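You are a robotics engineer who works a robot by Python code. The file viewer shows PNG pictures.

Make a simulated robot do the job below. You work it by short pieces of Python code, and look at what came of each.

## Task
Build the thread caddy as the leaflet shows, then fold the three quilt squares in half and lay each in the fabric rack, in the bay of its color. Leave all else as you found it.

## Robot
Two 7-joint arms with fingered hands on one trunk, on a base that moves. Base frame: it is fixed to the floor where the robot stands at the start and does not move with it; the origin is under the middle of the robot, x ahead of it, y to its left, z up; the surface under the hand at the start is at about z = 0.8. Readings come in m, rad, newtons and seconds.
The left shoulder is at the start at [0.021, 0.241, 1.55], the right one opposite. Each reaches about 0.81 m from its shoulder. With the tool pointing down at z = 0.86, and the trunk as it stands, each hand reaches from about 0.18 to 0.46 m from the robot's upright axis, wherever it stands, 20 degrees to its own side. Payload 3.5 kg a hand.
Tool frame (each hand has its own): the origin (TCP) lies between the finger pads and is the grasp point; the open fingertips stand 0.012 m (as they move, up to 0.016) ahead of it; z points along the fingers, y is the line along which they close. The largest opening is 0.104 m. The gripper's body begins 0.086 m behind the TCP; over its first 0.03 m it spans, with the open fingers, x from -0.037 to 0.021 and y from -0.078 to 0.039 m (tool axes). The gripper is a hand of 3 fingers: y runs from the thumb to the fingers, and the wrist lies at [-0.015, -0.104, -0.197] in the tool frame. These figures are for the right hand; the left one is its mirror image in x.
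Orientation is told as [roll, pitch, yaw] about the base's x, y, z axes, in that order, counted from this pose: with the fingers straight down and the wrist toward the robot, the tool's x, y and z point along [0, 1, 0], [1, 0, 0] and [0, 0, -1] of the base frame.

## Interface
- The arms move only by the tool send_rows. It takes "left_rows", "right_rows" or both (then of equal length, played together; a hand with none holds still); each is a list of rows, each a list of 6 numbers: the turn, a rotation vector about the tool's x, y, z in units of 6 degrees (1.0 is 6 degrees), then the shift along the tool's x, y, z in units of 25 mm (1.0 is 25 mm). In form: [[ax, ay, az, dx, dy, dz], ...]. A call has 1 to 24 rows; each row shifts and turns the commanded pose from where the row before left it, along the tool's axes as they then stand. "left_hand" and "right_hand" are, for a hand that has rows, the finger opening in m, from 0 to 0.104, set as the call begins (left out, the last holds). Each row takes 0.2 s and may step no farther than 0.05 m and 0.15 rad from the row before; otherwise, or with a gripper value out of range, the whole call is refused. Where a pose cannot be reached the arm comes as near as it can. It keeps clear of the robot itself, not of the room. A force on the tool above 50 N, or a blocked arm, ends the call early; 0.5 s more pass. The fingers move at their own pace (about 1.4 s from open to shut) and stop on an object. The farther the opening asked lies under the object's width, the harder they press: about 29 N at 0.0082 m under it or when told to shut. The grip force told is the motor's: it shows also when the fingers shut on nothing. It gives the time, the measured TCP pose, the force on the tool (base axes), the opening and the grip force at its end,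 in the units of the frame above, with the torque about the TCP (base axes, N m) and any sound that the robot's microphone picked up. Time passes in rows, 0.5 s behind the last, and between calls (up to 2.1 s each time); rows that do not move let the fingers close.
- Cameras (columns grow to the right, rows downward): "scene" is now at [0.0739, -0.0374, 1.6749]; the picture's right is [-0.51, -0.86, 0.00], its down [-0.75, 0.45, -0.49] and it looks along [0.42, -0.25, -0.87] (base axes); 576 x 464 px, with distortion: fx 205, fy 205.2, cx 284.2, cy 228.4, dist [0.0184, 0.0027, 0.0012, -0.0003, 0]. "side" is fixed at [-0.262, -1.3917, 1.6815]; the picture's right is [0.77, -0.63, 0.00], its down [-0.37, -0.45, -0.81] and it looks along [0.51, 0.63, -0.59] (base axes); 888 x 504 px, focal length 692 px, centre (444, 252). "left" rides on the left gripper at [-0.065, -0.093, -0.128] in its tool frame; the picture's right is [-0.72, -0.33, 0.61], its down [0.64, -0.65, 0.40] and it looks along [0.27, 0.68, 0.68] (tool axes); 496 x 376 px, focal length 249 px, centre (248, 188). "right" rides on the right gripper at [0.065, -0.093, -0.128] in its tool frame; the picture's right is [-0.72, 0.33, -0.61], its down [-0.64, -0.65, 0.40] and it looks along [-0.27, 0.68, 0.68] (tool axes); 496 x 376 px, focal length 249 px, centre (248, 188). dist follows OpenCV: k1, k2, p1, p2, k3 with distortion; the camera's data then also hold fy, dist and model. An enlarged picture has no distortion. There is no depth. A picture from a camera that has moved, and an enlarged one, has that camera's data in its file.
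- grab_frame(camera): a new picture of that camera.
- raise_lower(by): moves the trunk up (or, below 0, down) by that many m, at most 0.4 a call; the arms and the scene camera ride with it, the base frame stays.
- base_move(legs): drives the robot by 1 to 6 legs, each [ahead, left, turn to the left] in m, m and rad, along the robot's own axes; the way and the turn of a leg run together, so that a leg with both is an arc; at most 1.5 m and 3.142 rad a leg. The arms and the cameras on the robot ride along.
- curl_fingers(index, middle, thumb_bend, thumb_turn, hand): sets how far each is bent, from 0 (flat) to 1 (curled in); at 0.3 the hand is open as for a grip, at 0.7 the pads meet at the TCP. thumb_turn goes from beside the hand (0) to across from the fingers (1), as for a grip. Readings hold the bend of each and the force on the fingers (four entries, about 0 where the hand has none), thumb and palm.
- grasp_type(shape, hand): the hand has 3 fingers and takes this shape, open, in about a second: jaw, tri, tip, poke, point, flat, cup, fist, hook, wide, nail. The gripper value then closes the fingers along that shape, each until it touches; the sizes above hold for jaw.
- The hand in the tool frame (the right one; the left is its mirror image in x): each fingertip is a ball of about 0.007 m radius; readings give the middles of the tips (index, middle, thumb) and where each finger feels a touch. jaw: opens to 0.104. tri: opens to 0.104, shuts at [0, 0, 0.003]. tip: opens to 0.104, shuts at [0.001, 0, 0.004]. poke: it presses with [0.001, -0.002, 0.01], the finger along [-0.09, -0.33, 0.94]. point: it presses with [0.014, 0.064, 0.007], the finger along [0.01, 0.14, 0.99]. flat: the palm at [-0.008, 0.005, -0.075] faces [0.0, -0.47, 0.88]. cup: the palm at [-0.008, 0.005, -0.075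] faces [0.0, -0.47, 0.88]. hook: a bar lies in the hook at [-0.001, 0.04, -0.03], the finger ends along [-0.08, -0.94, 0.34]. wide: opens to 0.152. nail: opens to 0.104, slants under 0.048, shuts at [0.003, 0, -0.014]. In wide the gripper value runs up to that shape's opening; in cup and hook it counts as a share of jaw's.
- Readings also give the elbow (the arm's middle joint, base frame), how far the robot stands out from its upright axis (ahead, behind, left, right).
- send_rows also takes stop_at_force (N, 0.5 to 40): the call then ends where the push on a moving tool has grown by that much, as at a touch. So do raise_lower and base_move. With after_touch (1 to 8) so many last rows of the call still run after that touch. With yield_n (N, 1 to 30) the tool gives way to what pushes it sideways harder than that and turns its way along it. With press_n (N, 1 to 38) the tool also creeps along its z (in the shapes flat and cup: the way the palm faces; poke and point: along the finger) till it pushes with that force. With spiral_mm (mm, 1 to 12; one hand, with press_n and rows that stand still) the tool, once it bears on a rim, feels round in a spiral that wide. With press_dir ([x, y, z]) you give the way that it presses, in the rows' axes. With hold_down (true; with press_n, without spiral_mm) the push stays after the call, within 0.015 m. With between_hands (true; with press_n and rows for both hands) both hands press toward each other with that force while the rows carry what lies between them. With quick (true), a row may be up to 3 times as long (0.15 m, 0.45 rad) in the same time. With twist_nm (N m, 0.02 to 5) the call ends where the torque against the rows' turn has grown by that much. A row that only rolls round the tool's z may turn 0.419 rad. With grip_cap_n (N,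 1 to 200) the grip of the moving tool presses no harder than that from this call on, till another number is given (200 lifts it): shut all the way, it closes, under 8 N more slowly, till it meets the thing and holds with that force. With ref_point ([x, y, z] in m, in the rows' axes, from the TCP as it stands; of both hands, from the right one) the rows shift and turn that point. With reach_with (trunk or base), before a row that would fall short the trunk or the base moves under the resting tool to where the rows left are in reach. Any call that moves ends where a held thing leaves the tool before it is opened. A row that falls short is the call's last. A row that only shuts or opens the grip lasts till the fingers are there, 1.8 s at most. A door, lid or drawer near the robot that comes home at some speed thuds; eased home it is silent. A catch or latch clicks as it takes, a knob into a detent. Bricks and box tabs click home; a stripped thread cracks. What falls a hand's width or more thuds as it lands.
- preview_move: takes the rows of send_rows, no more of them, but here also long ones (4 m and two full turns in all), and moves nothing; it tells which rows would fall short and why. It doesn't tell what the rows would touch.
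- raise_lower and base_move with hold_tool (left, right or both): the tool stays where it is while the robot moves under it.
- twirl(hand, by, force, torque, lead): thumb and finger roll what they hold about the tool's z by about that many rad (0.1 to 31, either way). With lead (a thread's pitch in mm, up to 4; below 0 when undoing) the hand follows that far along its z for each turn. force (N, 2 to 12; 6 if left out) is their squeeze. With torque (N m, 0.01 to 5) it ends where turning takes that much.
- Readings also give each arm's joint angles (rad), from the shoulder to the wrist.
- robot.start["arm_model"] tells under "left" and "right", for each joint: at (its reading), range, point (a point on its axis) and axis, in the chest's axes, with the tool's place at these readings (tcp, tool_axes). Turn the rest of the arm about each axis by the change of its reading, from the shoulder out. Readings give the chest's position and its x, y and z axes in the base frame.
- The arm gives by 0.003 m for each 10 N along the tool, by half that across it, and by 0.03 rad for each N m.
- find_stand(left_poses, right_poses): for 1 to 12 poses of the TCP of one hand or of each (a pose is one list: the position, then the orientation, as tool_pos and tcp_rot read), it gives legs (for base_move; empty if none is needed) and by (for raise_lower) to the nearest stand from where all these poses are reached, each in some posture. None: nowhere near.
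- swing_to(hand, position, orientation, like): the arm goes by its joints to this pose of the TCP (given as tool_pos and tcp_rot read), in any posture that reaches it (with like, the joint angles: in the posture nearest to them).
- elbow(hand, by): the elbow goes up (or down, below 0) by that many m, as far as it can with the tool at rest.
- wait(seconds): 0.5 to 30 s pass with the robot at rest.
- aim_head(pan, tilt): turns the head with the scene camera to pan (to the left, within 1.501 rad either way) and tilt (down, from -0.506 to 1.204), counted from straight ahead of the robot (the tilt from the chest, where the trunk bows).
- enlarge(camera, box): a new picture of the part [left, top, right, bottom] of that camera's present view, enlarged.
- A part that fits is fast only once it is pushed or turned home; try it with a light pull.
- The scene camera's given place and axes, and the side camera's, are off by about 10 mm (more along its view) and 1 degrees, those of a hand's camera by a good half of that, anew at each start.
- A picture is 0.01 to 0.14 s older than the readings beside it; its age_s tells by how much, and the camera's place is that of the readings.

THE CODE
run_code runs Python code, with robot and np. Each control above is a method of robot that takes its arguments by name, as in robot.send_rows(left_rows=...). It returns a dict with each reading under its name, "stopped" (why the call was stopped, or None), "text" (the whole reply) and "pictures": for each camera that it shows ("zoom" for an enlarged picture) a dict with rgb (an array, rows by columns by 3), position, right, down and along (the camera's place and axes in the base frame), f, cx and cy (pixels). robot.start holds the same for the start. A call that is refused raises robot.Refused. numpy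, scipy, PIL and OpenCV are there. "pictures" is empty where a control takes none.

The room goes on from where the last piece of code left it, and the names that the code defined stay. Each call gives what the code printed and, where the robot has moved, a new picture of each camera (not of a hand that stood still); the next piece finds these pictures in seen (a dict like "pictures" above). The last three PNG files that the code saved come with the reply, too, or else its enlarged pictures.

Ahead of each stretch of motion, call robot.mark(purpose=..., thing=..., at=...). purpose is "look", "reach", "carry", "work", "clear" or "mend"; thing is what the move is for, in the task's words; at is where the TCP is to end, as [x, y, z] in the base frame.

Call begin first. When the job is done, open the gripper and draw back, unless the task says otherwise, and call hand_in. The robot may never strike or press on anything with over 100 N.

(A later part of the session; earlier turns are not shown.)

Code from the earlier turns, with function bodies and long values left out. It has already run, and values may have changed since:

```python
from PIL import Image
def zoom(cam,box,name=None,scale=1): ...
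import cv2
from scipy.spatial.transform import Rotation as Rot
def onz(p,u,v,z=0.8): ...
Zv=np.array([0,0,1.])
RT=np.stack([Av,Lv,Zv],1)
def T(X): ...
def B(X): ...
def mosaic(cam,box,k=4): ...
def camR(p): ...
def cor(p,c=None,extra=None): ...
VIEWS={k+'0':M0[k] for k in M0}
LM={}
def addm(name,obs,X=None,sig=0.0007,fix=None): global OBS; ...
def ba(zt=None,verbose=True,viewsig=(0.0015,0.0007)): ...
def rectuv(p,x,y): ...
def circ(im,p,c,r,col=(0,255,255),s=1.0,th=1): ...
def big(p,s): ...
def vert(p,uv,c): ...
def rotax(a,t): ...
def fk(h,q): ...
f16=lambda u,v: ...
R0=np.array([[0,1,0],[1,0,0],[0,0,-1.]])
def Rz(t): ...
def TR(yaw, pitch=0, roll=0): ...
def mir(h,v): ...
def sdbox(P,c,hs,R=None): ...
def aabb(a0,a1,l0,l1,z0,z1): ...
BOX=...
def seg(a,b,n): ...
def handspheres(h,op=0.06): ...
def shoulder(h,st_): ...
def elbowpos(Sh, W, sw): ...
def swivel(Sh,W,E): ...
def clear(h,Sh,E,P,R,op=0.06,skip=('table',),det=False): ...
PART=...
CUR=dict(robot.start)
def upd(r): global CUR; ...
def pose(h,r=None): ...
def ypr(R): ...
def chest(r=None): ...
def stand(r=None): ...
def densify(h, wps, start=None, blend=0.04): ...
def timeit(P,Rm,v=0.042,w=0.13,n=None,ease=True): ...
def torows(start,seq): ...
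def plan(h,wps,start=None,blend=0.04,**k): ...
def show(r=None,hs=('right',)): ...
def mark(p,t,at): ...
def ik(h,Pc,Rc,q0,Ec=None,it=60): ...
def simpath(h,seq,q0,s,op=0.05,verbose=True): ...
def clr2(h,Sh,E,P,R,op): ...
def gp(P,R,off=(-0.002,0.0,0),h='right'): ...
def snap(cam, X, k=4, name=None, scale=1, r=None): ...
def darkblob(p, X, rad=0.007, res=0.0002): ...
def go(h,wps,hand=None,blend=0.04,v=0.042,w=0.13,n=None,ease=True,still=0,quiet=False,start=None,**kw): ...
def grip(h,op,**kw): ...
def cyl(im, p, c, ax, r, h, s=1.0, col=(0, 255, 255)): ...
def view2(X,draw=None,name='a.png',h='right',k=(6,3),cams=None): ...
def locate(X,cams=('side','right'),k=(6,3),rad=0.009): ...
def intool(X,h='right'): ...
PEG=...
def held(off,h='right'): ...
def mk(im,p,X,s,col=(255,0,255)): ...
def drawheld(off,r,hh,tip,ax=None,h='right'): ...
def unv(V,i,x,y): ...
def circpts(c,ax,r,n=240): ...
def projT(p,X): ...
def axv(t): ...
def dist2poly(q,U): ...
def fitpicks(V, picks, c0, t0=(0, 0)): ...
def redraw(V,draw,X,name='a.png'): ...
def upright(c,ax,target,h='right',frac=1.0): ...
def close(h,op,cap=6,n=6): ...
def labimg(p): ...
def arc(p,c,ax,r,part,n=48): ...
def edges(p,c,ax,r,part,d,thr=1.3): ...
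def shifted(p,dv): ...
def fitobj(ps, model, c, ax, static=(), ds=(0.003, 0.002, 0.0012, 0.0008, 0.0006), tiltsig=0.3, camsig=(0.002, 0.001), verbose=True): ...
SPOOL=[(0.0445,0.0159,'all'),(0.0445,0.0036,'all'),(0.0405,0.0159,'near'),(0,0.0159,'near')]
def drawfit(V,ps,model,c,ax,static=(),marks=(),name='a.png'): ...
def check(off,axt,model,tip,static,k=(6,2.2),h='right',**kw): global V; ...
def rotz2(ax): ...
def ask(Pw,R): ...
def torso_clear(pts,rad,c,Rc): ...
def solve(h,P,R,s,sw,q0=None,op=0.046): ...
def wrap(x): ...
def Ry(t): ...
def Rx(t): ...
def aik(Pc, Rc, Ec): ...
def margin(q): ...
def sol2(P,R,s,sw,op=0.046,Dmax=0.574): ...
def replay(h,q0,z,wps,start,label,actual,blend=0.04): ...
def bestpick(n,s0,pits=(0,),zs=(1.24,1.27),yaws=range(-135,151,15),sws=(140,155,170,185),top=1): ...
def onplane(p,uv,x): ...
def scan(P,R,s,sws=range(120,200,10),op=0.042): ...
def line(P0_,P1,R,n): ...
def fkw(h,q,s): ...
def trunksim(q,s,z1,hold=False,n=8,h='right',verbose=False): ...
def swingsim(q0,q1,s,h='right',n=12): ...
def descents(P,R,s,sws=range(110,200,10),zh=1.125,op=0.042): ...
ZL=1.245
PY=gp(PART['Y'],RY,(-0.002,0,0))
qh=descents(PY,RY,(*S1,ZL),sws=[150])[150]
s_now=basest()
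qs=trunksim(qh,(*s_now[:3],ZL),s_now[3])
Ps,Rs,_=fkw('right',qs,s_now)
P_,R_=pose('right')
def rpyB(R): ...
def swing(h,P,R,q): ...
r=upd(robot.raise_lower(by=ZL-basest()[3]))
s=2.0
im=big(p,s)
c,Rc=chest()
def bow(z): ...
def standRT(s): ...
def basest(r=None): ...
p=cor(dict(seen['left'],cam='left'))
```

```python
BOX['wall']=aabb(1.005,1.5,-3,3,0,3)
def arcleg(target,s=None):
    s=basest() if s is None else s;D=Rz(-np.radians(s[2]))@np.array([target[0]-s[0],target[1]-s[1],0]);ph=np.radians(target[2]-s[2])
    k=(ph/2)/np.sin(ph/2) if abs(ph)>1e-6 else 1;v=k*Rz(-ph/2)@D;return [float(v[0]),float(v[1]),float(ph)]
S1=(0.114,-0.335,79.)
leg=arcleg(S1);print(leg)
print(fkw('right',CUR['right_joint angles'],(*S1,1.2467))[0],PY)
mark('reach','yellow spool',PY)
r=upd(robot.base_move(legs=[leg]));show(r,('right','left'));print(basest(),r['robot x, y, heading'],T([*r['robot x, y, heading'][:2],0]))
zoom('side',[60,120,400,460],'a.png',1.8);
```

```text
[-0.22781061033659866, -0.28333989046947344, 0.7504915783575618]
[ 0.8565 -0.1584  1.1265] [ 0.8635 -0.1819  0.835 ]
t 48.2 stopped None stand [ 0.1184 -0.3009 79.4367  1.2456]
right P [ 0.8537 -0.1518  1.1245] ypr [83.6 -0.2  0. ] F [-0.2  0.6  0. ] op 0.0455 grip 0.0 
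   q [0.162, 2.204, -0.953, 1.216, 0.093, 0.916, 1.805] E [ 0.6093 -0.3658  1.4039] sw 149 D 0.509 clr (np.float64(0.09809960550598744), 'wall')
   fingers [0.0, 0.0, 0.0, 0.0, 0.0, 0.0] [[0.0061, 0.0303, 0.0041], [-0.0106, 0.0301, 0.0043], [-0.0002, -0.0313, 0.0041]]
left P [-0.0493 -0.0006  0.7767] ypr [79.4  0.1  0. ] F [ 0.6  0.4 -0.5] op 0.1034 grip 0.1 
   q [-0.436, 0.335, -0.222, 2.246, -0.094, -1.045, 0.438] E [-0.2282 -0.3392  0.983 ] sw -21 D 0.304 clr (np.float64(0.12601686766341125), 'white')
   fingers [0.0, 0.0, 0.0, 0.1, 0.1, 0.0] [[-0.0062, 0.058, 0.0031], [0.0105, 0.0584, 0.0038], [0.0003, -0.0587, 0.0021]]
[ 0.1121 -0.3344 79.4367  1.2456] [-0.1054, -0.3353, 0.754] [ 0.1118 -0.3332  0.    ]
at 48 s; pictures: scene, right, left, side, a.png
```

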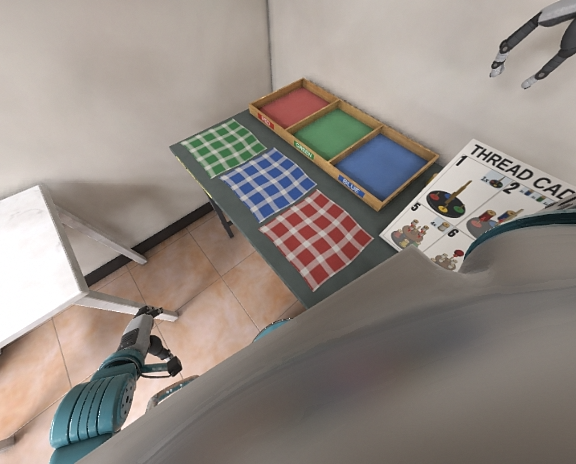

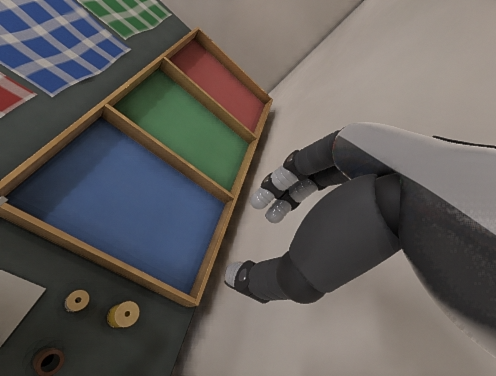

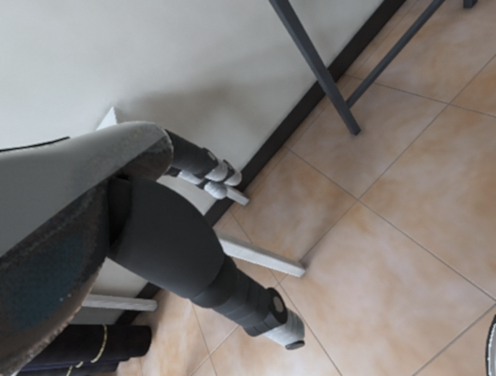

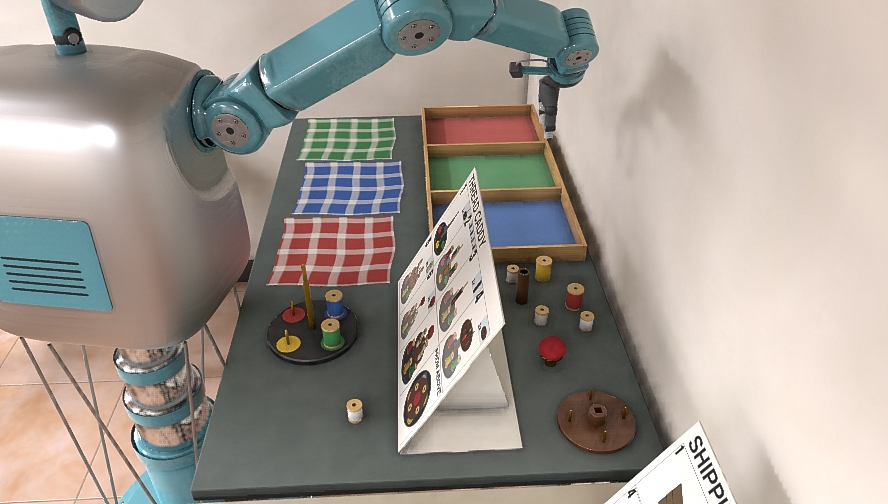

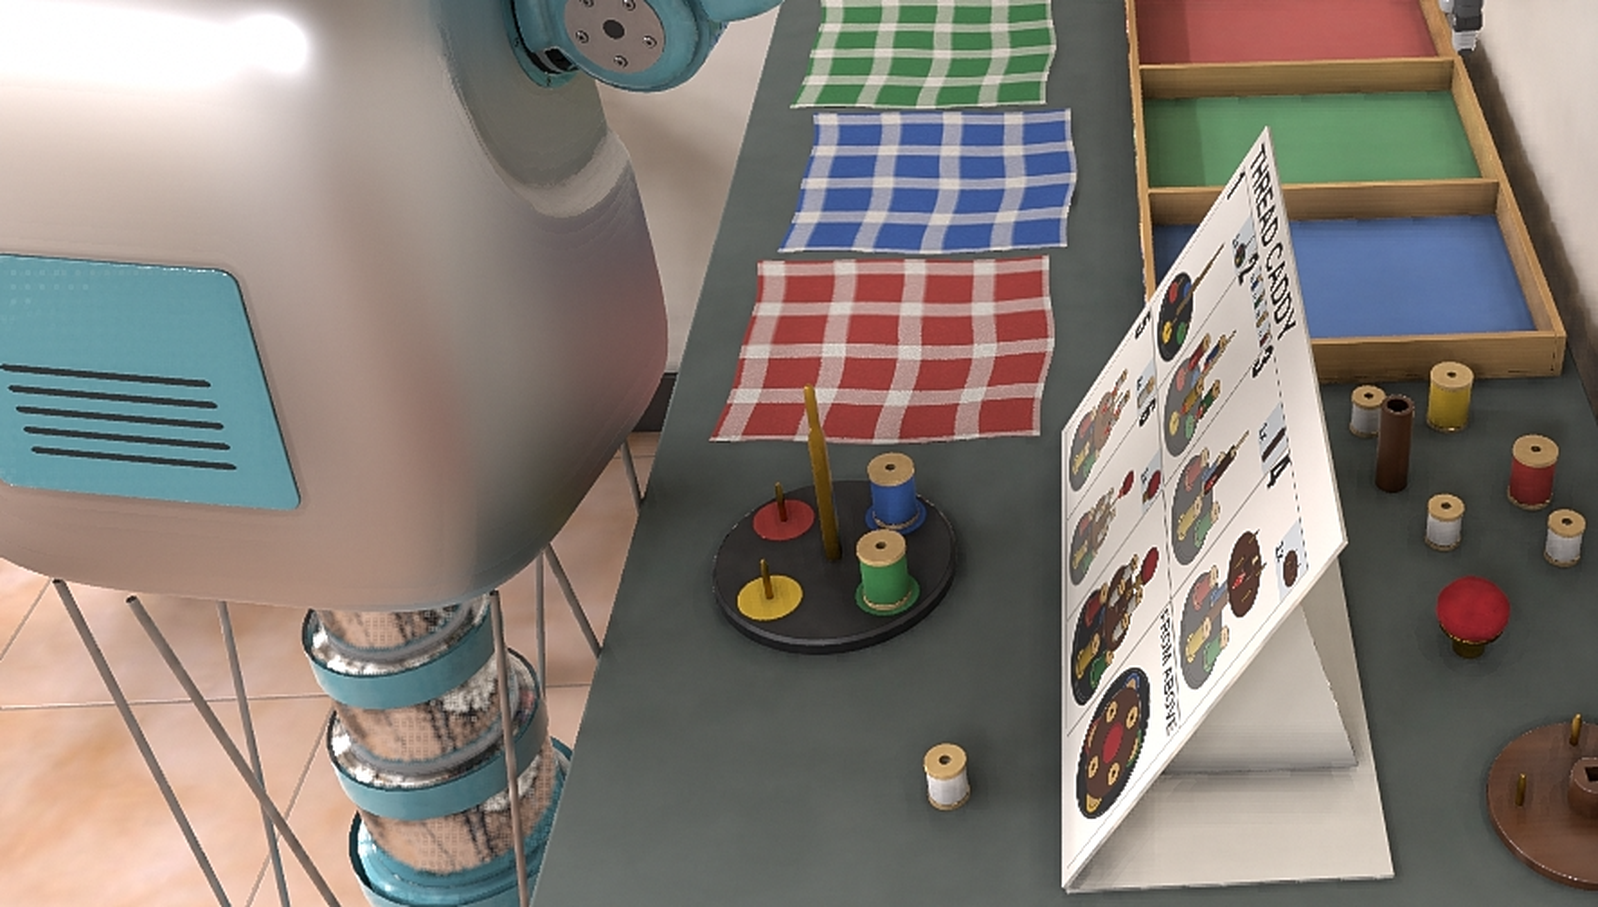

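```python
o=locate((0.8655,-0.1822,0.8455));o=locate((0.802,-0.188,0.8325))
RY=TR(80);PY=gp(PART['Y'],RY,(-0.002,0,0))
def simprint(wps,h='right',op=0.042,s=None,q=None,start=None,blend=0.04,v=0.042,every=1):
    s=basest() if s is None else s;seq,rows=plan(h,wps,start=start,blend=blend,v=v);q=CUR[h+'_joint angles'] if q is None else q
    o=simpath(h,seq,q,s,op,verbose=False)
    for i,((P,R),a) in enumerate(zip(seq,o)):
        if i%every and i!=len(seq)-1: continue
        _,_,pts=fkw(h,a[0],s);c,Rc=standRT(s);hp,hr=handspheres(h,op)
        tc=torso_clear(np.vstack([P+hp@R.T,seg(pts[5],pts[3],8)]),np.concatenate([hr,np.full(8,0.04)]),c,Rc)
        print(P.round(3),ypr(R).round(0),a[0].round(2),'e%.3f'%a[1],'sw%d'%swivel(pts[1],pts[5],pts[3]),'%.3f %s'%clr2(h,pts[1],pts[3],P,R,op),'torso %.2f'%tc)
    return seq,rows,o[-1][0]
seq,rows,q=simprint([(PY+[0,0,0.15],RY),(PY,RY)]);print(robot.preview_move(right_rows=rows)['text'])
```

```text
side [ 0.8659 -0.1831  0.8455] dia 0.0073
right [ 0.8658 -0.1815  0.8455] dia 0.0074
tri [ 0.8662 -0.1813  0.8441] [0.0001 0.0001]
side [ 0.8028 -0.1889  0.8325] dia 0.0073
right [ 0.8026 -0.1873  0.8325] dia 0.0074
tri [ 0.8029 -0.1872  0.8312] [0.0002 0.0002]
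[ 0.855 -0.156  1.105] [83. -0.  0.] [ 0.18  2.17 -0.98  1.23  0.09  0.87  1.78] e0.000 sw148 0.098 wall torso 0.30
[ 0.857 -0.163  1.07 ] [82. -0.  0.] [ 0.2   2.12 -1.02  1.25  0.09  0.81  1.74] e0.000 sw147 0.097 wall torso 0.31
[ 0.86  -0.172  1.032] [81. -0.  0.] [ 0.23  2.05 -1.07  1.26  0.1   0.75  1.69] e0.000 sw147 0.084 leaf torso 0.31
[ 0.863 -0.18   0.993] [80. -0.  0.] [ 0.26  1.97 -1.13  1.24  0.11  0.69  1.64] e0.000 sw147 0.054 leaf torso 0.32
[ 0.864 -0.182  0.954] [80. -0.  0.] [ 0.28  1.87 -1.16  1.2   0.12  0.65  1.59] e0.000 sw146 0.034 leaf torso 0.32
[ 0.864 -0.182  0.914] [80.  0.  0.] [ 0.29  1.77 -1.18  1.13  0.13  0.63  1.54] e0.000 sw146 0.036 leaf torso 0.33
[ 0.864 -0.182  0.875] [80.  0.  0.] [ 0.29  1.66 -1.2   1.04  0.13  0.62  1.49] e0.000 sw145 0.055 leaf torso 0.33
[ 0.864 -0.182  0.847] [80.  0.  0.] [ 0.3   1.58 -1.2   0.96  0.13  0.63  1.46] e0.000 sw144 0.035 leaf torso 0.33
[ 0.864 -0.182  0.835] [80.  0.  0.] [ 0.3   1.54 -1.2   0.92  0.12  0.63  1.45] e0.000 sw143 0.025 leaf torso 0.33
every row is in reach
right fingertips at the last pose, as now bent (base frame): [[0.609, -0.629, 0.832], [0.621, -0.642, 0.832], [0.569, -0.676, 0.833]]
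at 48 s; pictures: scene, side, 260_zoom.png, 262_zoom.png, 264_zoom.png
```

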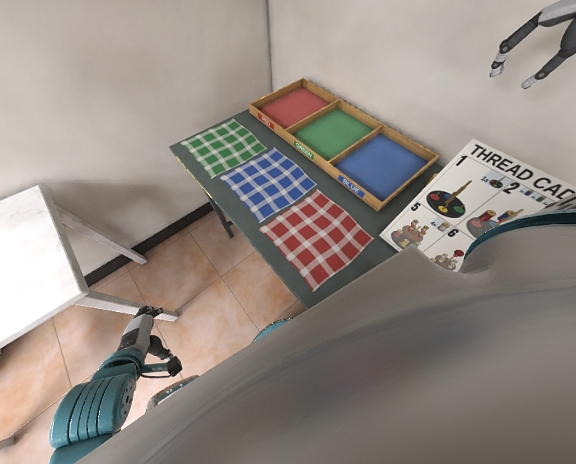

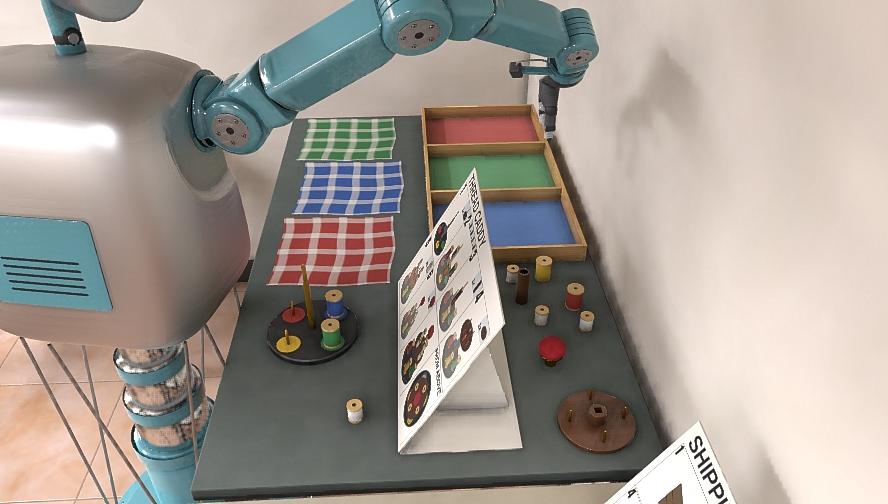

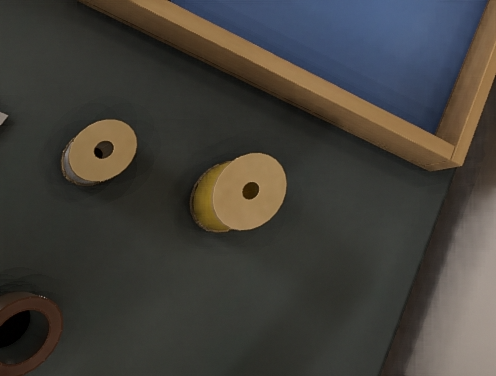

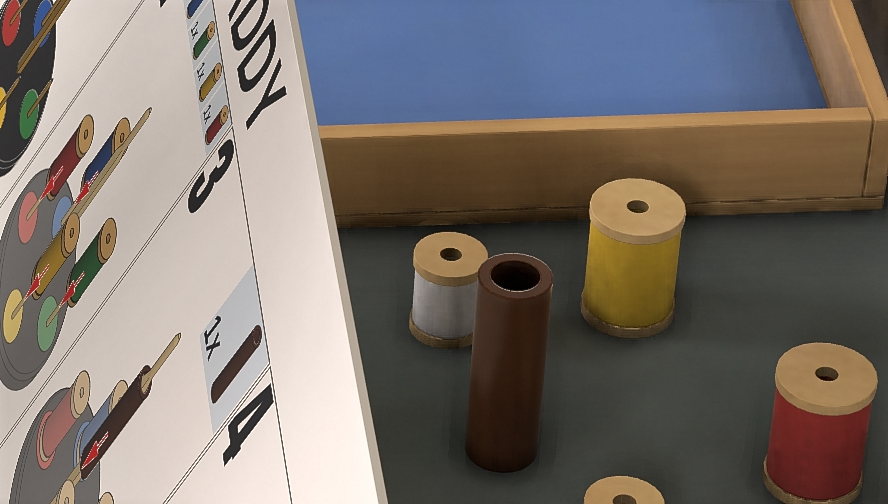

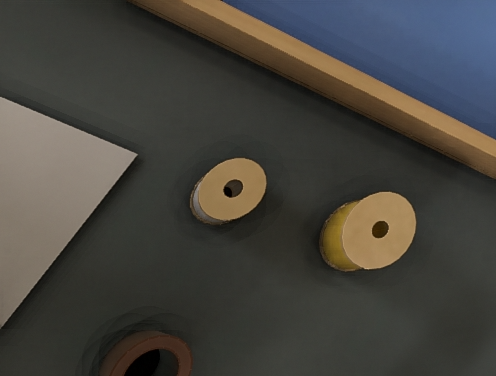

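```python
PART['Y']=(0.866,-0.1818,0.835);PY=gp(PART['Y'],RY,(-0.002,0,0))
go('right',[(PY+[0.006,0,0.17],RY),(PY+[0.006,0,0.09],RY),(PY+[0,0,0.033],RY)],v=0.035,hand=0.042)
o=locate((0.866,-0.1818,0.8452));print([intool(x) for x in o])
snap('side',(0.78,-0.25,1.02),2.2,'a.png',1.6);
```

```text
t 50.6 stopped None stand [ 0.1183 -0.301  79.4488  1.2456]
right P [ 0.8638 -0.1796  0.869 ] ypr [80.2  0.  -0.2] F [-0.1  0.  -0.6] op 0.0435 grip 0.0 
   q [0.248, 1.646, -1.152, 1.028, 0.134, 0.618, 1.478] E [ 0.66   -0.3682  1.2424] sw 146 D 0.534 clr (np.float64(0.024604299952074936), 'rack')
   fingers [0.0, 0.0, 0.0, 0.1, 0.0, 0.1] [[0.0059, 0.0286, 0.0041], [-0.0103, 0.028, 0.0046], [0.0002, -0.0287, 0.0029]]
{"right joints allow a turn about the tool's z of": [2.967, -0.349]}
   miss mm [-0.2  1.9  1. ]
side [ 0.8652 -0.1894  0.8452] dia 0.0058
right [ 0.8686 -0.1819  0.8452] dia 0.0074
tri [ 0.8688 -0.1808  0.8405] [0.0023 0.0023]
[array([-0.0029, -0.0094,  0.0238]), array([-0.005 , -0.0015,  0.0238])]
at 51 s; pictures: scene, right, side, a.png
```

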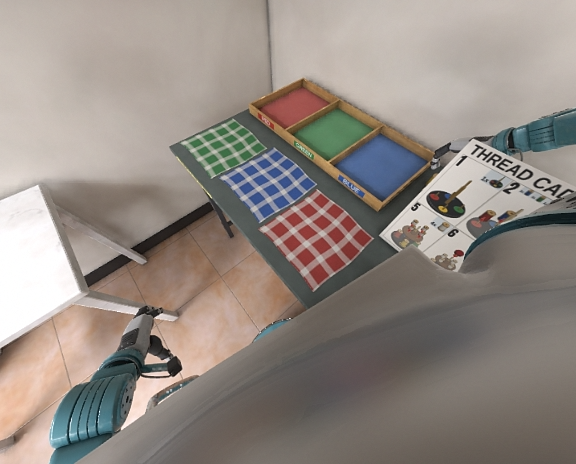

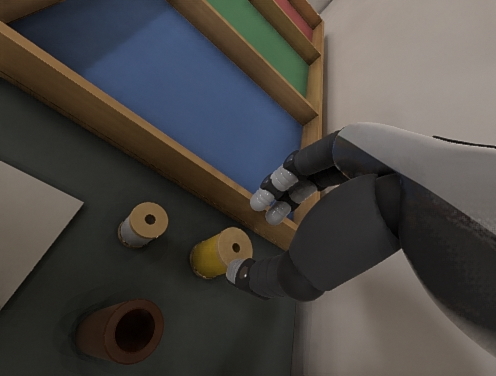

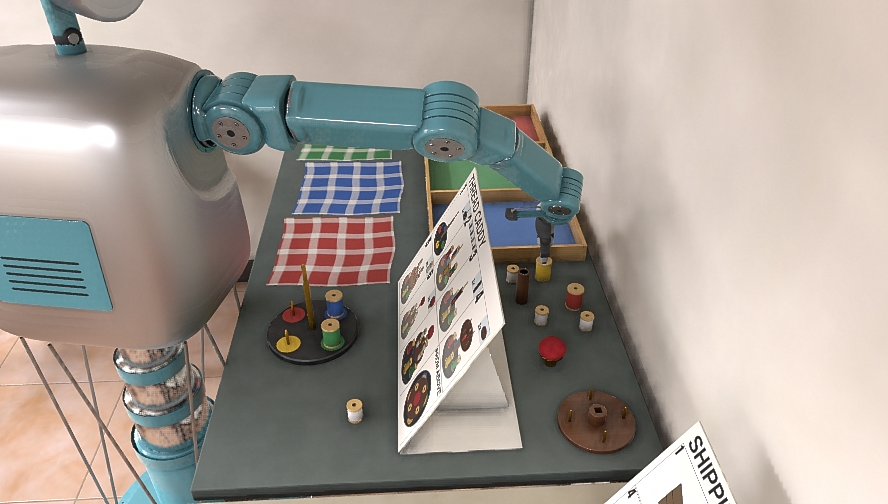

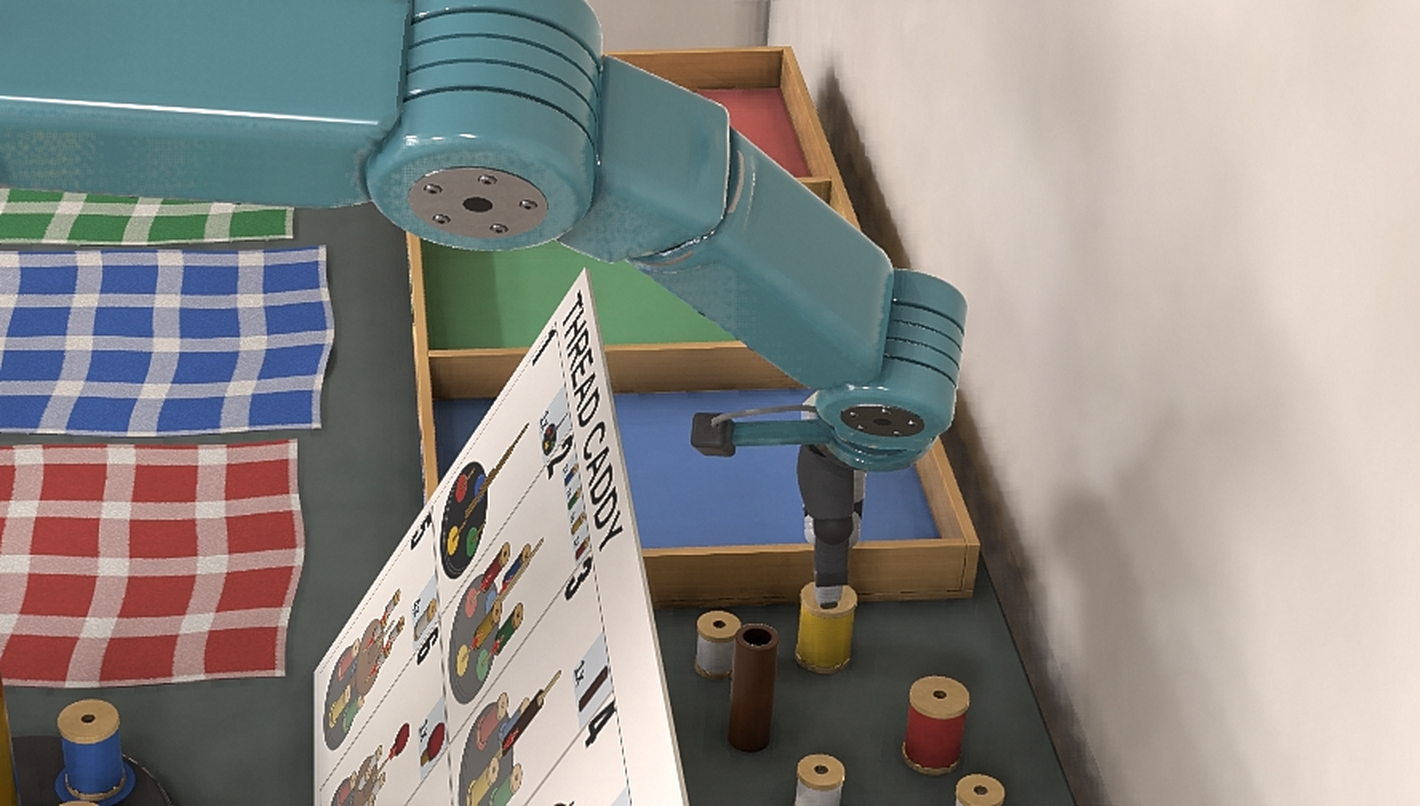

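```python
def tipsT(h='right'): P,R=pose(h);return [P+R@np.array(t) for t in CUR[h+'_fingertips']]
def drawtips(im,p,s,h='right'):
    for t in tipsT(h):
        U,z=projT(p,t);q=(U[0]+0.5)*s-0.5;cv2.circle(im,tuple(int(round(a)) for a in q),int(0.007*p['f']/z[0]*s),(255,0,255),1,cv2.LINE_AA)
def d(im,p,s): cyl(im,p,(0.866,-0.182,0.8008),Zv,0.0159,0.0445,s);drawtips(im,p,s)
V=view2((0.866,-0.182,0.85),d)
p=snap('right',(0.866,-0.182,0.85),3);P_,R_=pose('right')
print(R_.T@(T(p['position'])-P_),R_.T@T(p['along']),R_.T@T(p['right']))
p=robot.start['pictures']['right'];P1,R1=pose('right',robot.start);print(R1.T@(T(p['position'])-P1),R1.T@T(p['along']),R1.T@T(p['right']))
```

```text
[ 0.0629 -0.0926 -0.1285] [-0.2661  0.6841  0.679 ] [-0.7204  0.3269 -0.6117]
[ 0.0656 -0.0925 -0.1262] [-0.2685  0.6832  0.6791] [-0.7178  0.3283 -0.614 ]
at 51 s; pictures: a.png
```

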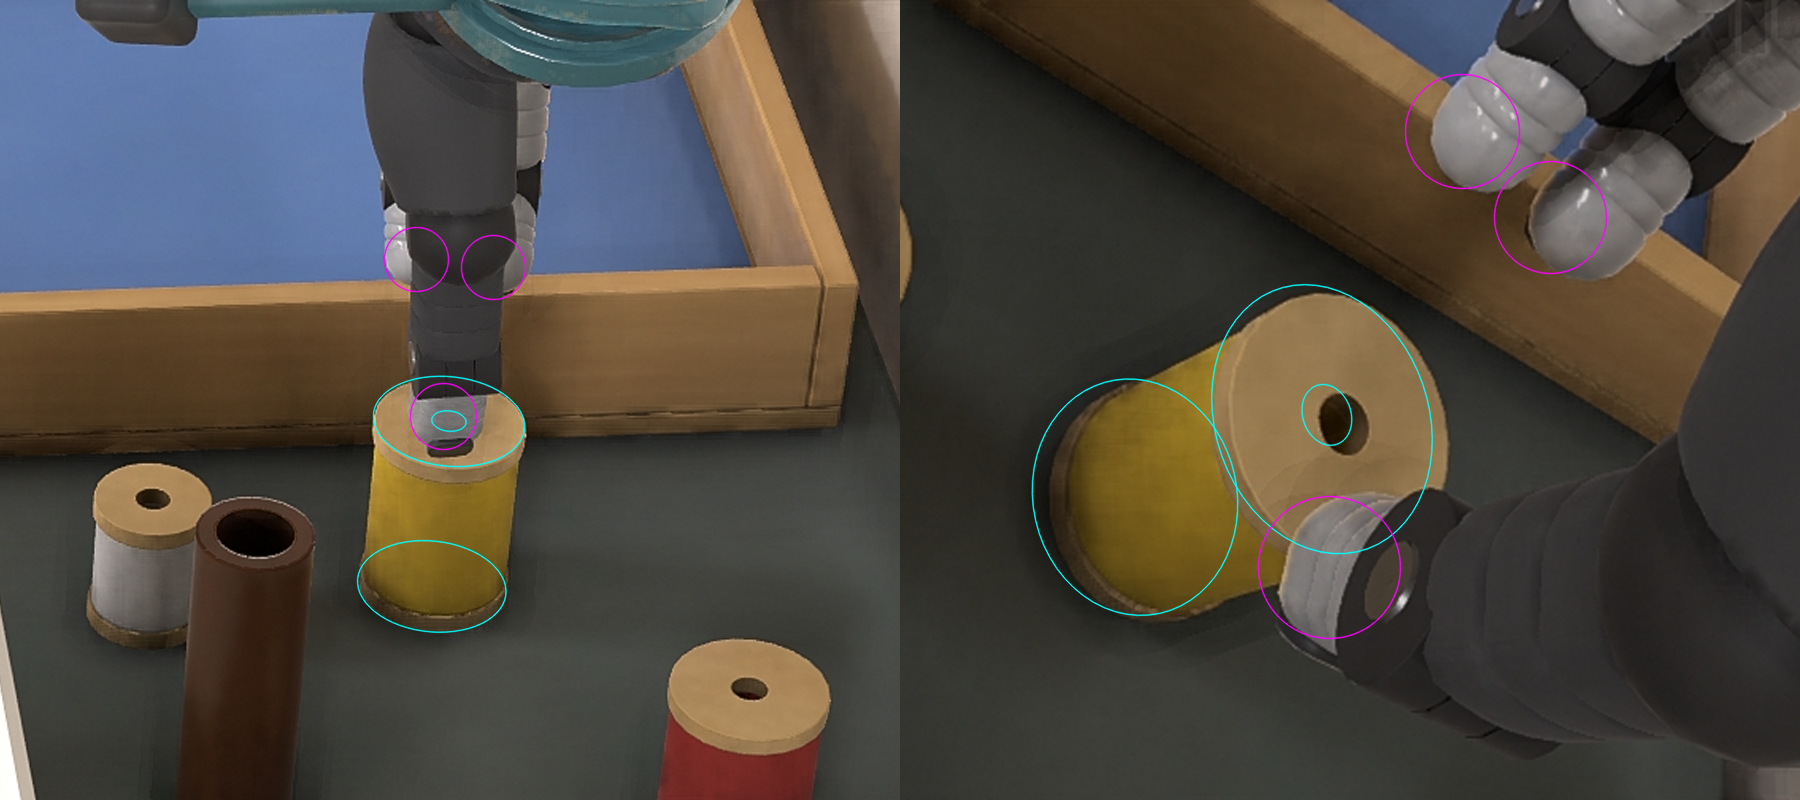

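```python
al=np.array([-0.2685,0.6832,0.6791]);al/=np.linalg.norm(al);rt=np.array([-0.718,0.328,-0.614]);rt-=al*(rt@al);rt/=np.linalg.norm(rt);dn=np.cross(al,rt)
def handcam(p,PR=None):
    h=p['cam']
    if h not in('left','right'): return p
    P,R=PR or pose(h);m=np.array([-1,1,1]) if h=='left' else np.ones(3)
    p.update(position=B(P+R@(m*[0.065,-0.093,-0.128])),along=B(R@(m*al)),down=B(R@(m*dn)),right=B(R@(m*rt))*(-1 if h=='left' else 1));return p
handcam(VIEWS['right0'],pose('right',robot.start));handcam(VIEWS['left0'],pose('left',robot.start))
handcam(VIEWS['right1'],(np.array([0.5127,-0.6,1.092]),TR(-44.9,-0.1,0.2)));handcam(VIEWS['right2'],(np.array([0.5151,-0.5995,0.9045]),TR(-44.9,-0.1,0.1)))
_snap=snap
def snap(cam,X,k=4,name=None,scale=1): return handcam(_snap(cam,X,k,name,scale))
VIEWS['right3']=handcam(mosaic('right',[60,150,330,376],3))
for nm,X in(('Y',(0.866,-0.182,0.8452)),('w1',(0.8028,-0.188,0.8325))):
    o={v:darkblob(cor(VIEWS[v]),B(X))[0] for v in('side0','right3','scene0','scene1')};addm(nm,o,X=B(X),sig=0.0004)
p=VIEWS['right3'];tp=tipsT()
def tov(pv,uv,p2):
    x,y=(uv[0]-pv['cx'])/pv['f'],(uv[1]-pv['cy'])/pv['f'];return np.array([p2['cx']+x*p2['f'],p2['cy']+y*p2['f']])
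addm('tip3r0',{'right3':tov(V[1][0],unv(V,1,1486,137),p)},X=B(tp[0]),fix=0.0009)
addm('tip3r1',{'right3':tov(V[1][0],unv(V,1,1586,225),p)},X=B(tp[1]),fix=0.0009)
ba(viewsig=(0.002,0.0007))
V=view2((0.866,-0.182,0.85),d)
print(intool(LM['Y']['X']@RT))
```

```text
scene [-0.0047 -0.0114 -0.0107 -0.0053 -0.0024  0.0111] sd [0.0021 0.002  0.0018 0.0016 0.0014 0.0012]
side [-0.0052 -0.0053 -0.0004  0.0006  0.0009 -0.0039] sd [0.0007 0.0013 0.0012 0.0018 0.0011 0.0018]
left [-0.0103 -0.001   0.003   0.0006 -0.0016  0.0015] sd [0.0027 0.0025 0.0023 0.0011 0.0011 0.0011]
right [ 0.0003  0.0013 -0.0042 -0.0071  0.0009 -0.0033] sd [0.0021 0.0021 0.0017 0.0007 0.0007 0.0007]
side0 133 med mm 0.11943536151161482 [-0. -0. -0.  0.  0. -0.]
scene0 115 med mm 0.11909803059762701 [-0.0001 -0.     -0.0003 -0.0002  0.      0.0003]
right0 61 med mm 0.12675990795857073 [-0.0003 -0.0001 -0.0005  0.     -0.      0.0002]
left0 43 med mm 0.16171887282765576 [-0.0009 -0.0001  0.0003  0.     -0.0001  0.    ]
right1 22 med mm 0.11591224449725078 [ 0.0016  0.0006  0.0008 -0.     -0.0007 -0.0001]
right2 13 med mm 0.10249531109172502 [-0.0012  0.0001 -0.0007 -0.      0.0008 -0.    ]
scene1 128 med mm 0.08889799242397473 [-0.     -0.0003 -0.      0.0001 -0.0001 -0.0003]
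right3 4 med mm 0.15883655680786657 [ 0.     -0.0004  0.     -0.0002 -0.0001 -0.0001]
zc 0.8027208228900375 0.0009159026394822477
post [ 0.4133 -0.323   0.9602] [0.0009 0.0009 0.0013]
pegR [ 0.3734 -0.2841  0.8473] [0.0009 0.001  0.0016]
pegY [ 0.3738 -0.363   0.8483] [0.0007 0.0008 0.0014]
pegG [ 0.4525 -0.3629  0.848 ] [0.0008 0.0008 0.0014]
pegB [ 0.4526 -0.2839  0.8471] [0.001  0.0009 0.0015]
wf [ 0.5008 -0.5293  0.8326] [0.0006 0.0006 0.0009]
leafTL [ 0.7193 -0.1884  1.0658] [0.0012 0.0008 0.0009]
tip0right0 [ 0.4905 -0.3497  1.0255] [0.001  0.0008 0.0009]
tip0right1 [ 0.5009 -0.3631  1.0248] [0.0007 0.0007 0.0008]
tip0left1 [0.2969 0.1654 1.0381] [0.001  0.0009 0.001 ]
tip0left0 [0.3067 0.1512 1.0392] [0.0008 0.0009 0.0008]
tip0right2 [ 0.3994 -0.4239  1.0259] [0.0008 0.001  0.0009]
tip0left2 [0.2086 0.0881 1.0395] [0.0008 0.0011 0.0009]
B [ 0.5128 -0.601   0.8455] [0.0006 0.0007 0.001 ]
G [ 0.5156 -0.4527  0.8454] [0.0006 0.0006 0.0009]
Y [ 0.865  -0.183   0.8454] [0.0009 0.0006 0.0011]
w1 [ 0.8022 -0.1887  0.8324] [0.0008 0.0006 0.001 ]
tip3r0 [ 0.8628 -0.1505  0.8647] [0.0008 0.0007 0.0008]
tip3r1 [ 0.8793 -0.1537  0.8649] [0.0008 0.0007 0.0008]
[-0.0017 -0.0032  0.0236]
at 51 s; pictures: a.png
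```

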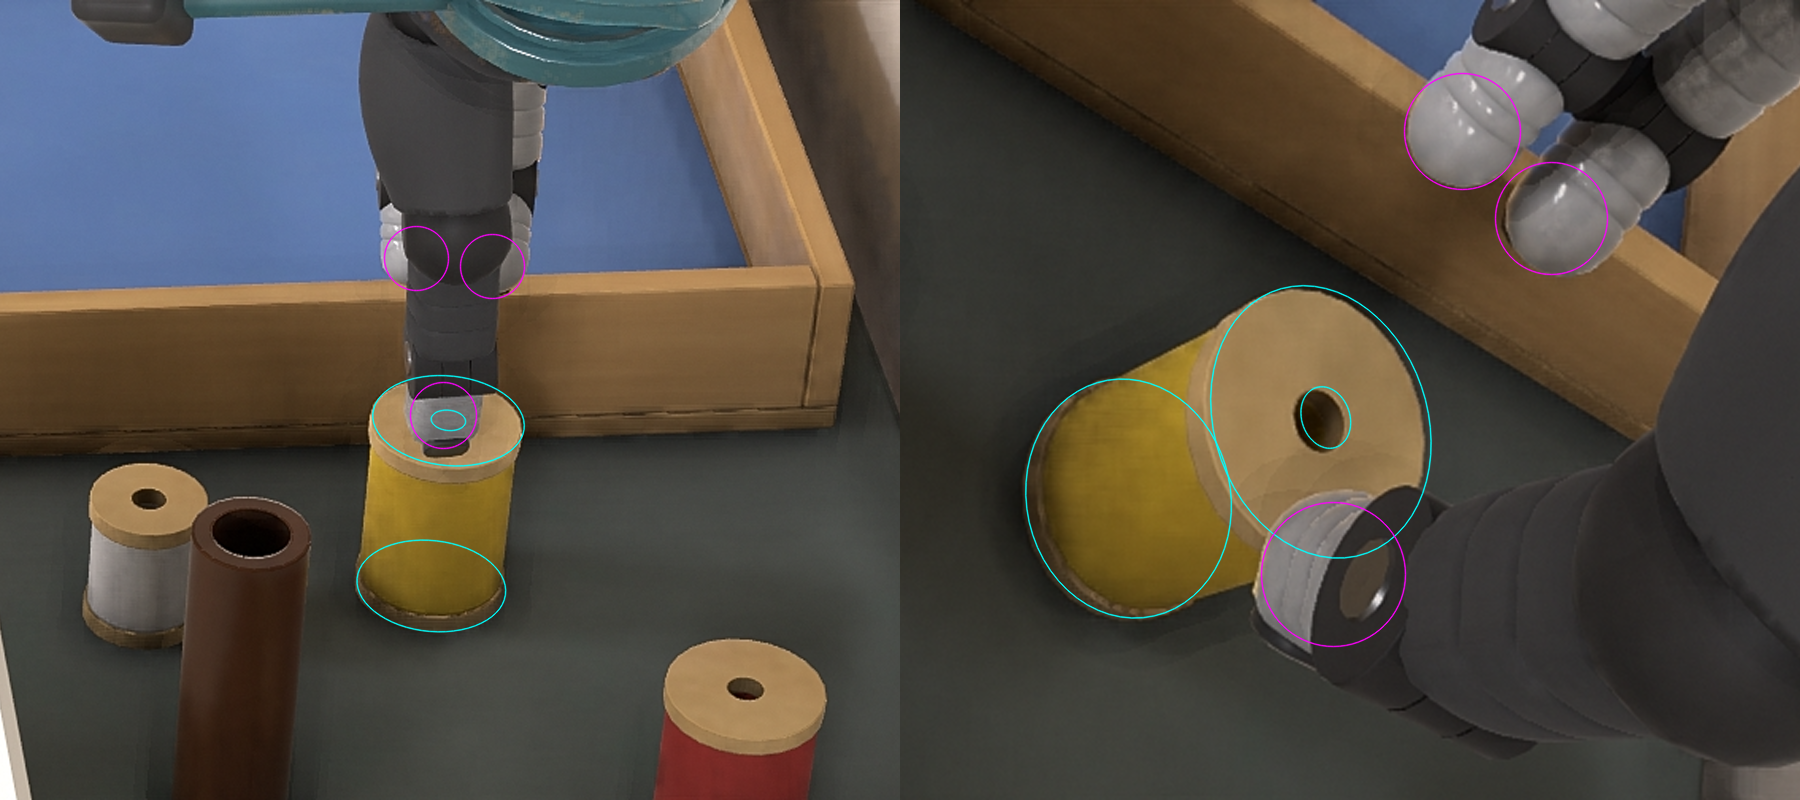

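```python
PART['Y']=(0.865,-0.183,0.835);PY=gp(PART['Y'],RY,(-0.002,0.0005,0))
go('right',[(PY+[0,0,0.02],RY),(PY,RY)],v=0.014,blend=0.008)
e=intool(PART['Y']);print('spool in tool',e)
if abs(e[0]+0.002)<0.0022 and abs(e[1])<0.003: close('right',0.025)
def fitheld(c0,model,ax0=Zv,static=(),k=(6,3),marks=(),**kw):
    global V
    V=view2(np.array(c0)+[0,0,0.025],k=k);c,ax,ps=fitobj([v[0] for v in V],model,np.array(c0,float),ax0,static,**kw);drawfit(V,ps,model,c,ax,static,marks)
    R=pose('right')[1];print('foot',c,'tilt',np.degrees(ax[:2]).round(1),'in tool',intool(c));return c,ax,intool(c),R.T@ax
c,ax,offY,axY=fitheld((0.865,-0.183,0.8009),SPOOL)
```

```text
t 51.9 stopped None stand [ 0.1183 -0.301  79.4488  1.2456]
right P [ 0.8633 -0.1852  0.8347] ypr [79.8 -0.1  0.2] F [-0.3  0.4  0.1] op 0.0435 grip 0.1 
   q [0.244, 1.541, -1.162, 0.92, 0.157, 0.637, 1.429] E [ 0.656  -0.3644  1.2116] sw 145 D 0.546 clr (np.float64(0.01734360426709914), 'rack')
   fingers [0.0, 0.0, 0.0, 0.0, 0.0, 0.1] [[0.0059, 0.0286, 0.0041], [-0.0103, 0.028, 0.0046], [0.0002, -0.0287, 0.0029]]
{"right joints allow a turn about the tool's z of": [2.793, -0.349]}
   miss mm [ 0.4 -2.1 -0.3]
spool in tool [-0.0012  0.0025 -0.0003]
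t 54.4 stopped None stand [ 0.1183 -0.301  79.4488  1.2456]
right P [ 0.8634 -0.1849  0.8349] ypr [79.8 -0.1  0.2] F [ 0.2 -0.7  0.2] op 0.0251 grip 1.9 
   q [0.246, 1.543, -1.162, 0.922, 0.157, 0.635, 1.429] E [ 0.656  -0.3644  1.2116] sw 145 D 0.546 clr (np.float64(0.025688534754852353), 'leaf')
   fingers [1.1, 2.6, 0.1, 0.0, 3.6, 0.0] [[0.0056, 0.0183, 0.0034], [-0.0107, 0.0193, 0.0038], [0.0013, -0.0214, 0.0028]]
{'left_mean force': [-0.17, -0.08, 0.05], 'right_mean force': [0.08, 0.08, 0.06], 'right_touch': [[0.003, 0.0144, 0.004], [-0.0102, 0.0134, 0.0038], [-0.0003, -0.0155, 0.0024]], "right joints allow a turn about the tool's z of": [2.793, -0.349]}
inliers [(45, 49), (0, 0), (102, 107), (0, 0)] dv [-0.0001  0.      0.      0.      0.     -0.      0.0029  0.0008  0.0012 -0.0001 -0.0012  0.0006]
foot [ 0.8654 -0.1826  0.7996] tilt [-0.2 -1.1] in tool [-0.0016  0.0026  0.0353]
at 54 s; pictures: scene, right, side, a.png
```

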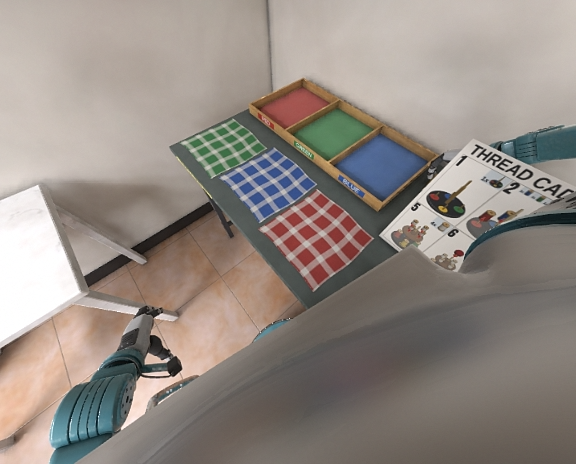

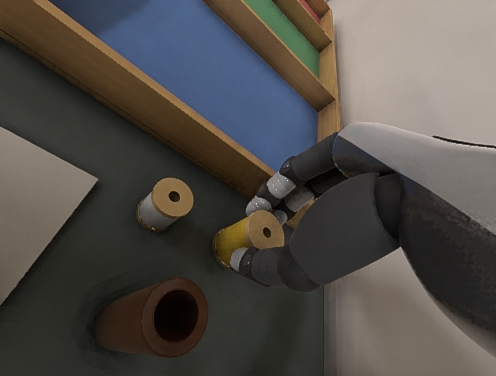

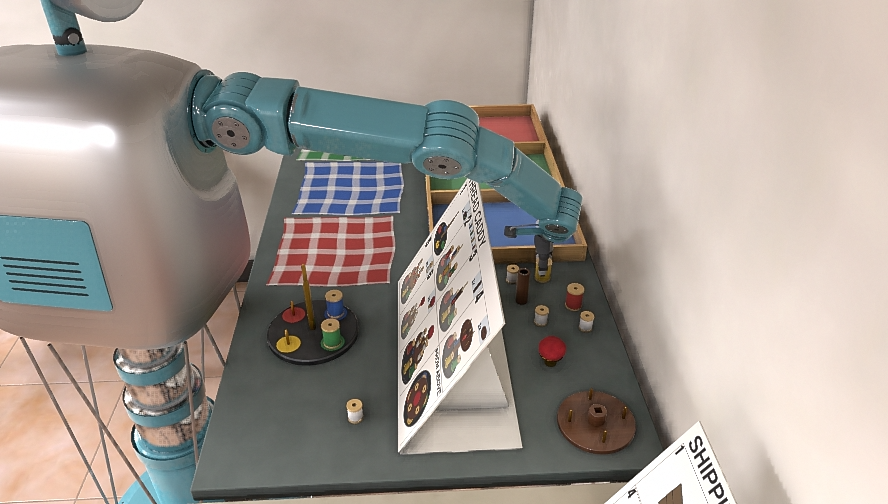

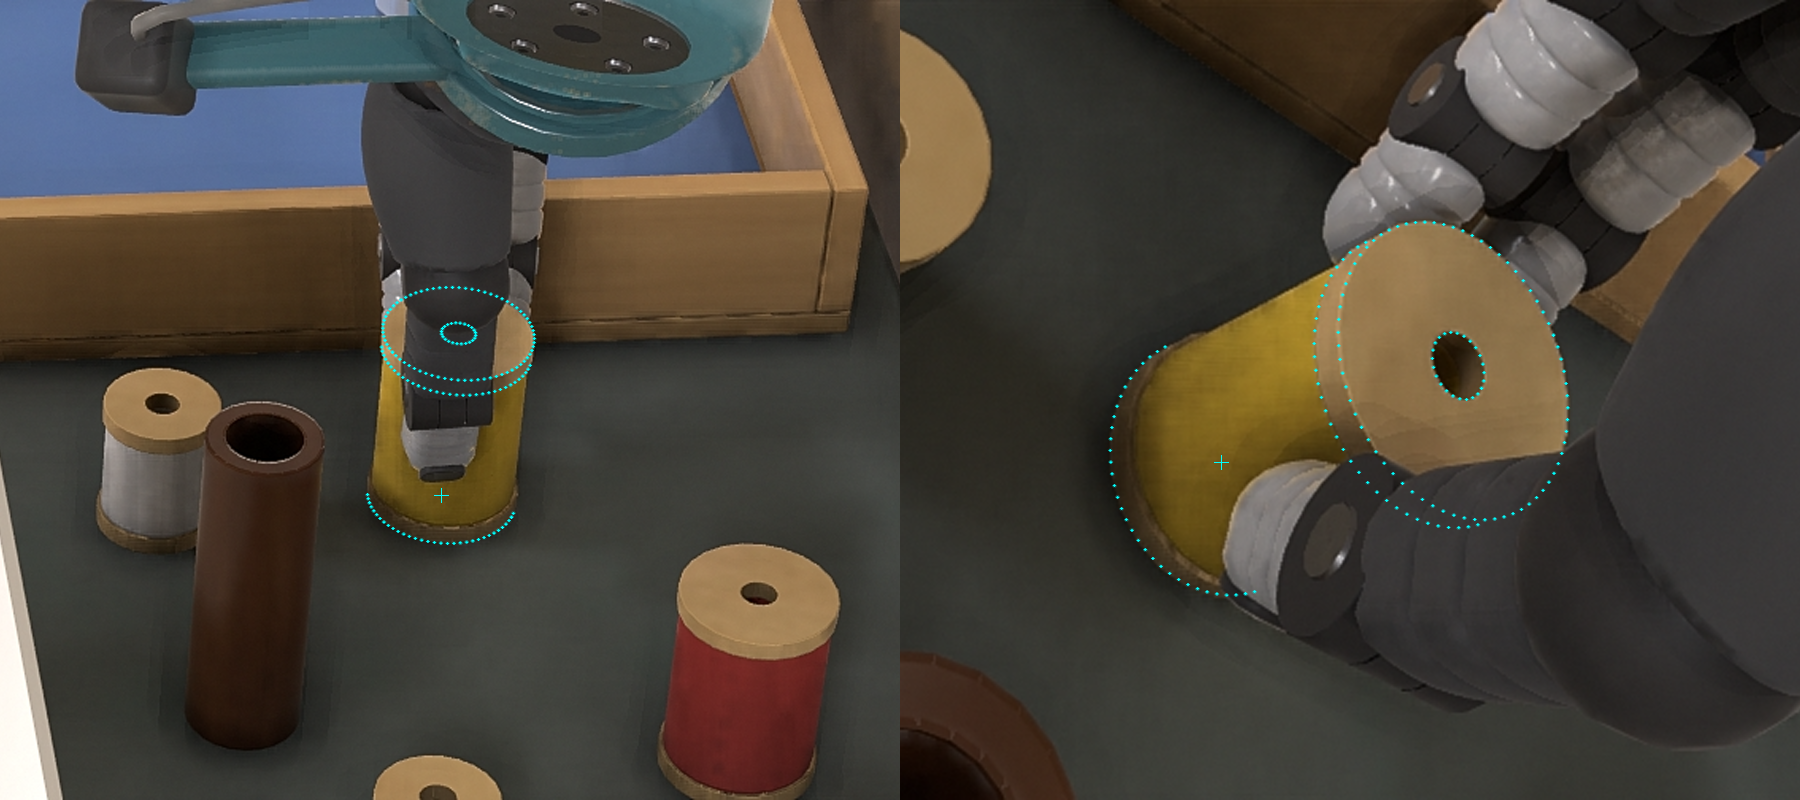

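```python
s0=basest();ZH=s0[3]+0.295
q1=trunksim(np.array(CUR['right_joint angles']),s0,ZH,n=5,verbose=True);s1=np.array([*s0[:3],ZH]);P1,R1,_=fkw('right',q1,s1)
RpY=TR(130);PhY=PEG['Y']+[0,0,0.008]-RpY@offY
wpsY=[((0.68,-0.27,1.135),TR(92)),((0.42,-0.385,1.04),TR(125)),(PhY+[-0.006,-0.012,0.09],RpY),(PhY,RpY)]
seq,rows,q2=simprint(wpsY,op=0.03,s=s1,q=q1,start=(P1,R1))
```

```text
[ 0.863 -0.185  0.894] [80. -0.  0.] [ 0.27  1.52 -1.16  0.89  0.06  0.63  1.49] err0.0000 sw141 0.045 leaf
[ 0.863 -0.185  0.953] [80. -0.  0.] [ 0.29  1.49 -1.16  0.86 -0.03  0.64  1.56] err0.0000 sw138 0.033 leaf
[ 0.863 -0.185  1.012] [80. -0.  0.] [ 0.32  1.46 -1.17  0.83 -0.11  0.65  1.61] err0.0000 sw134 0.068 leaf
[ 0.863 -0.185  1.071] [80. -0.  0.] [ 0.32  1.46 -1.17  0.83 -0.11  0.65  1.62] err0.0000 sw134 0.095 wall
[ 0.863 -0.185  1.13 ] [80. -0.  0.] [ 0.32  1.46 -1.17  0.83 -0.11  0.65  1.62] err0.0000 sw134 0.095 wall
[ 0.845 -0.194  1.131] [81. -0.  0.] [ 0.23  1.54 -1.17  0.98  0.04  0.58  1.5 ] e0.000 sw140 0.111 wall torso 0.33
[ 0.812 -0.209  1.132] [83. -0.  0.] [ 0.13  1.65 -1.21  1.21  0.34  0.5   1.24] e0.000 sw148 0.096 leaf torso 0.33
[ 0.775 -0.226  1.133] [86. -0.  0.] [ 0.15  1.74 -1.33  1.41  0.62  0.46  0.94] e0.000 sw154 0.070 leaf torso 0.33
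[ 0.738 -0.243  1.134] [88. -0.  0.] [ 0.23  1.8  -1.47  1.58  0.81  0.43  0.68] e0.000 sw158 0.055 leaf torso 0.32
[ 0.701 -0.26   1.134] [91. -0.  0.] [ 0.32  1.85 -1.6   1.73  0.96  0.42  0.44] e0.000 sw160 0.056 leaf torso 0.32
[ 0.664 -0.277  1.129] [94. -0.  0.] [ 0.4   1.87 -1.72  1.84  1.08  0.42  0.22] e0.000 sw162 0.067 leaf torso 0.29
[ 0.629 -0.293  1.116] [98.  0.  0.] [ 0.45  1.85 -1.84  1.91  1.17  0.44  0.01] e0.000 sw166 0.087 leaf torso 0.27
[ 0.594 -0.308  1.103] [103.   0.   0.] [ 0.49  1.82 -1.94  1.96  1.25  0.47 -0.2 ] e0.000 sw170 0.113 leaf torso 0.25
[ 0.559 -0.324  1.091] [107.   0.   0.] [ 0.5   1.77 -2.04  2.    1.35  0.51 -0.41] e0.000 sw177 0.137 leaf torso 0.22
[ 0.523 -0.339  1.078] [112.   0.   0.] [ 0.49  1.7  -2.12  2.03  1.44  0.56 -0.61] e0.000 sw-175 0.138 post torso 0.20
[ 0.488 -0.355  1.065] [116.   0.   0.] [ 0.47  1.61 -2.19  2.05  1.53  0.63 -0.8 ] e0.000 sw-165 0.107 post torso 0.17
[ 0.453 -0.371  1.052] [121.   0.   0.] [ 0.43  1.5  -2.24  2.06  1.61  0.7  -0.97] e0.000 sw-154 0.086 post torso 0.13
[ 0.418 -0.383  1.035] [125.   0.   0.] [ 0.39  1.38 -2.26  2.04  1.7   0.76 -1.13] e0.000 sw-143 0.069 post torso 0.10
[ 0.39  -0.381  1.006] [128.   0.   0.] [ 0.36  1.23 -2.25  1.97  1.8   0.8  -1.21] e0.000 sw-134 0.048 post torso 0.09
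[ 0.37  -0.377  0.971] [130.   0.   0.] [ 0.33  1.09 -2.23  1.85  1.85  0.81 -1.22] e0.000 sw-128 0.042 post torso 0.09
[ 0.371 -0.371  0.931] [130.   0.   0.] [ 0.31  0.97 -2.21  1.67  1.82  0.8  -1.1 ] e0.000 sw-128 0.036 post torso 0.12
[ 0.373 -0.368  0.903] [130.   0.   0.] [ 0.29  0.89 -2.2   1.53  1.79  0.79 -1.  ] e0.000 sw-128 0.028 post torso 0.14
[ 0.374 -0.366  0.891] [130.   0.   0.] [ 0.28  0.86 -2.2   1.46  1.77  0.78 -0.95] e0.000 sw-128 0.020 post torso 0.14
at 54 s; pictures: none, as the robot has not moved
```

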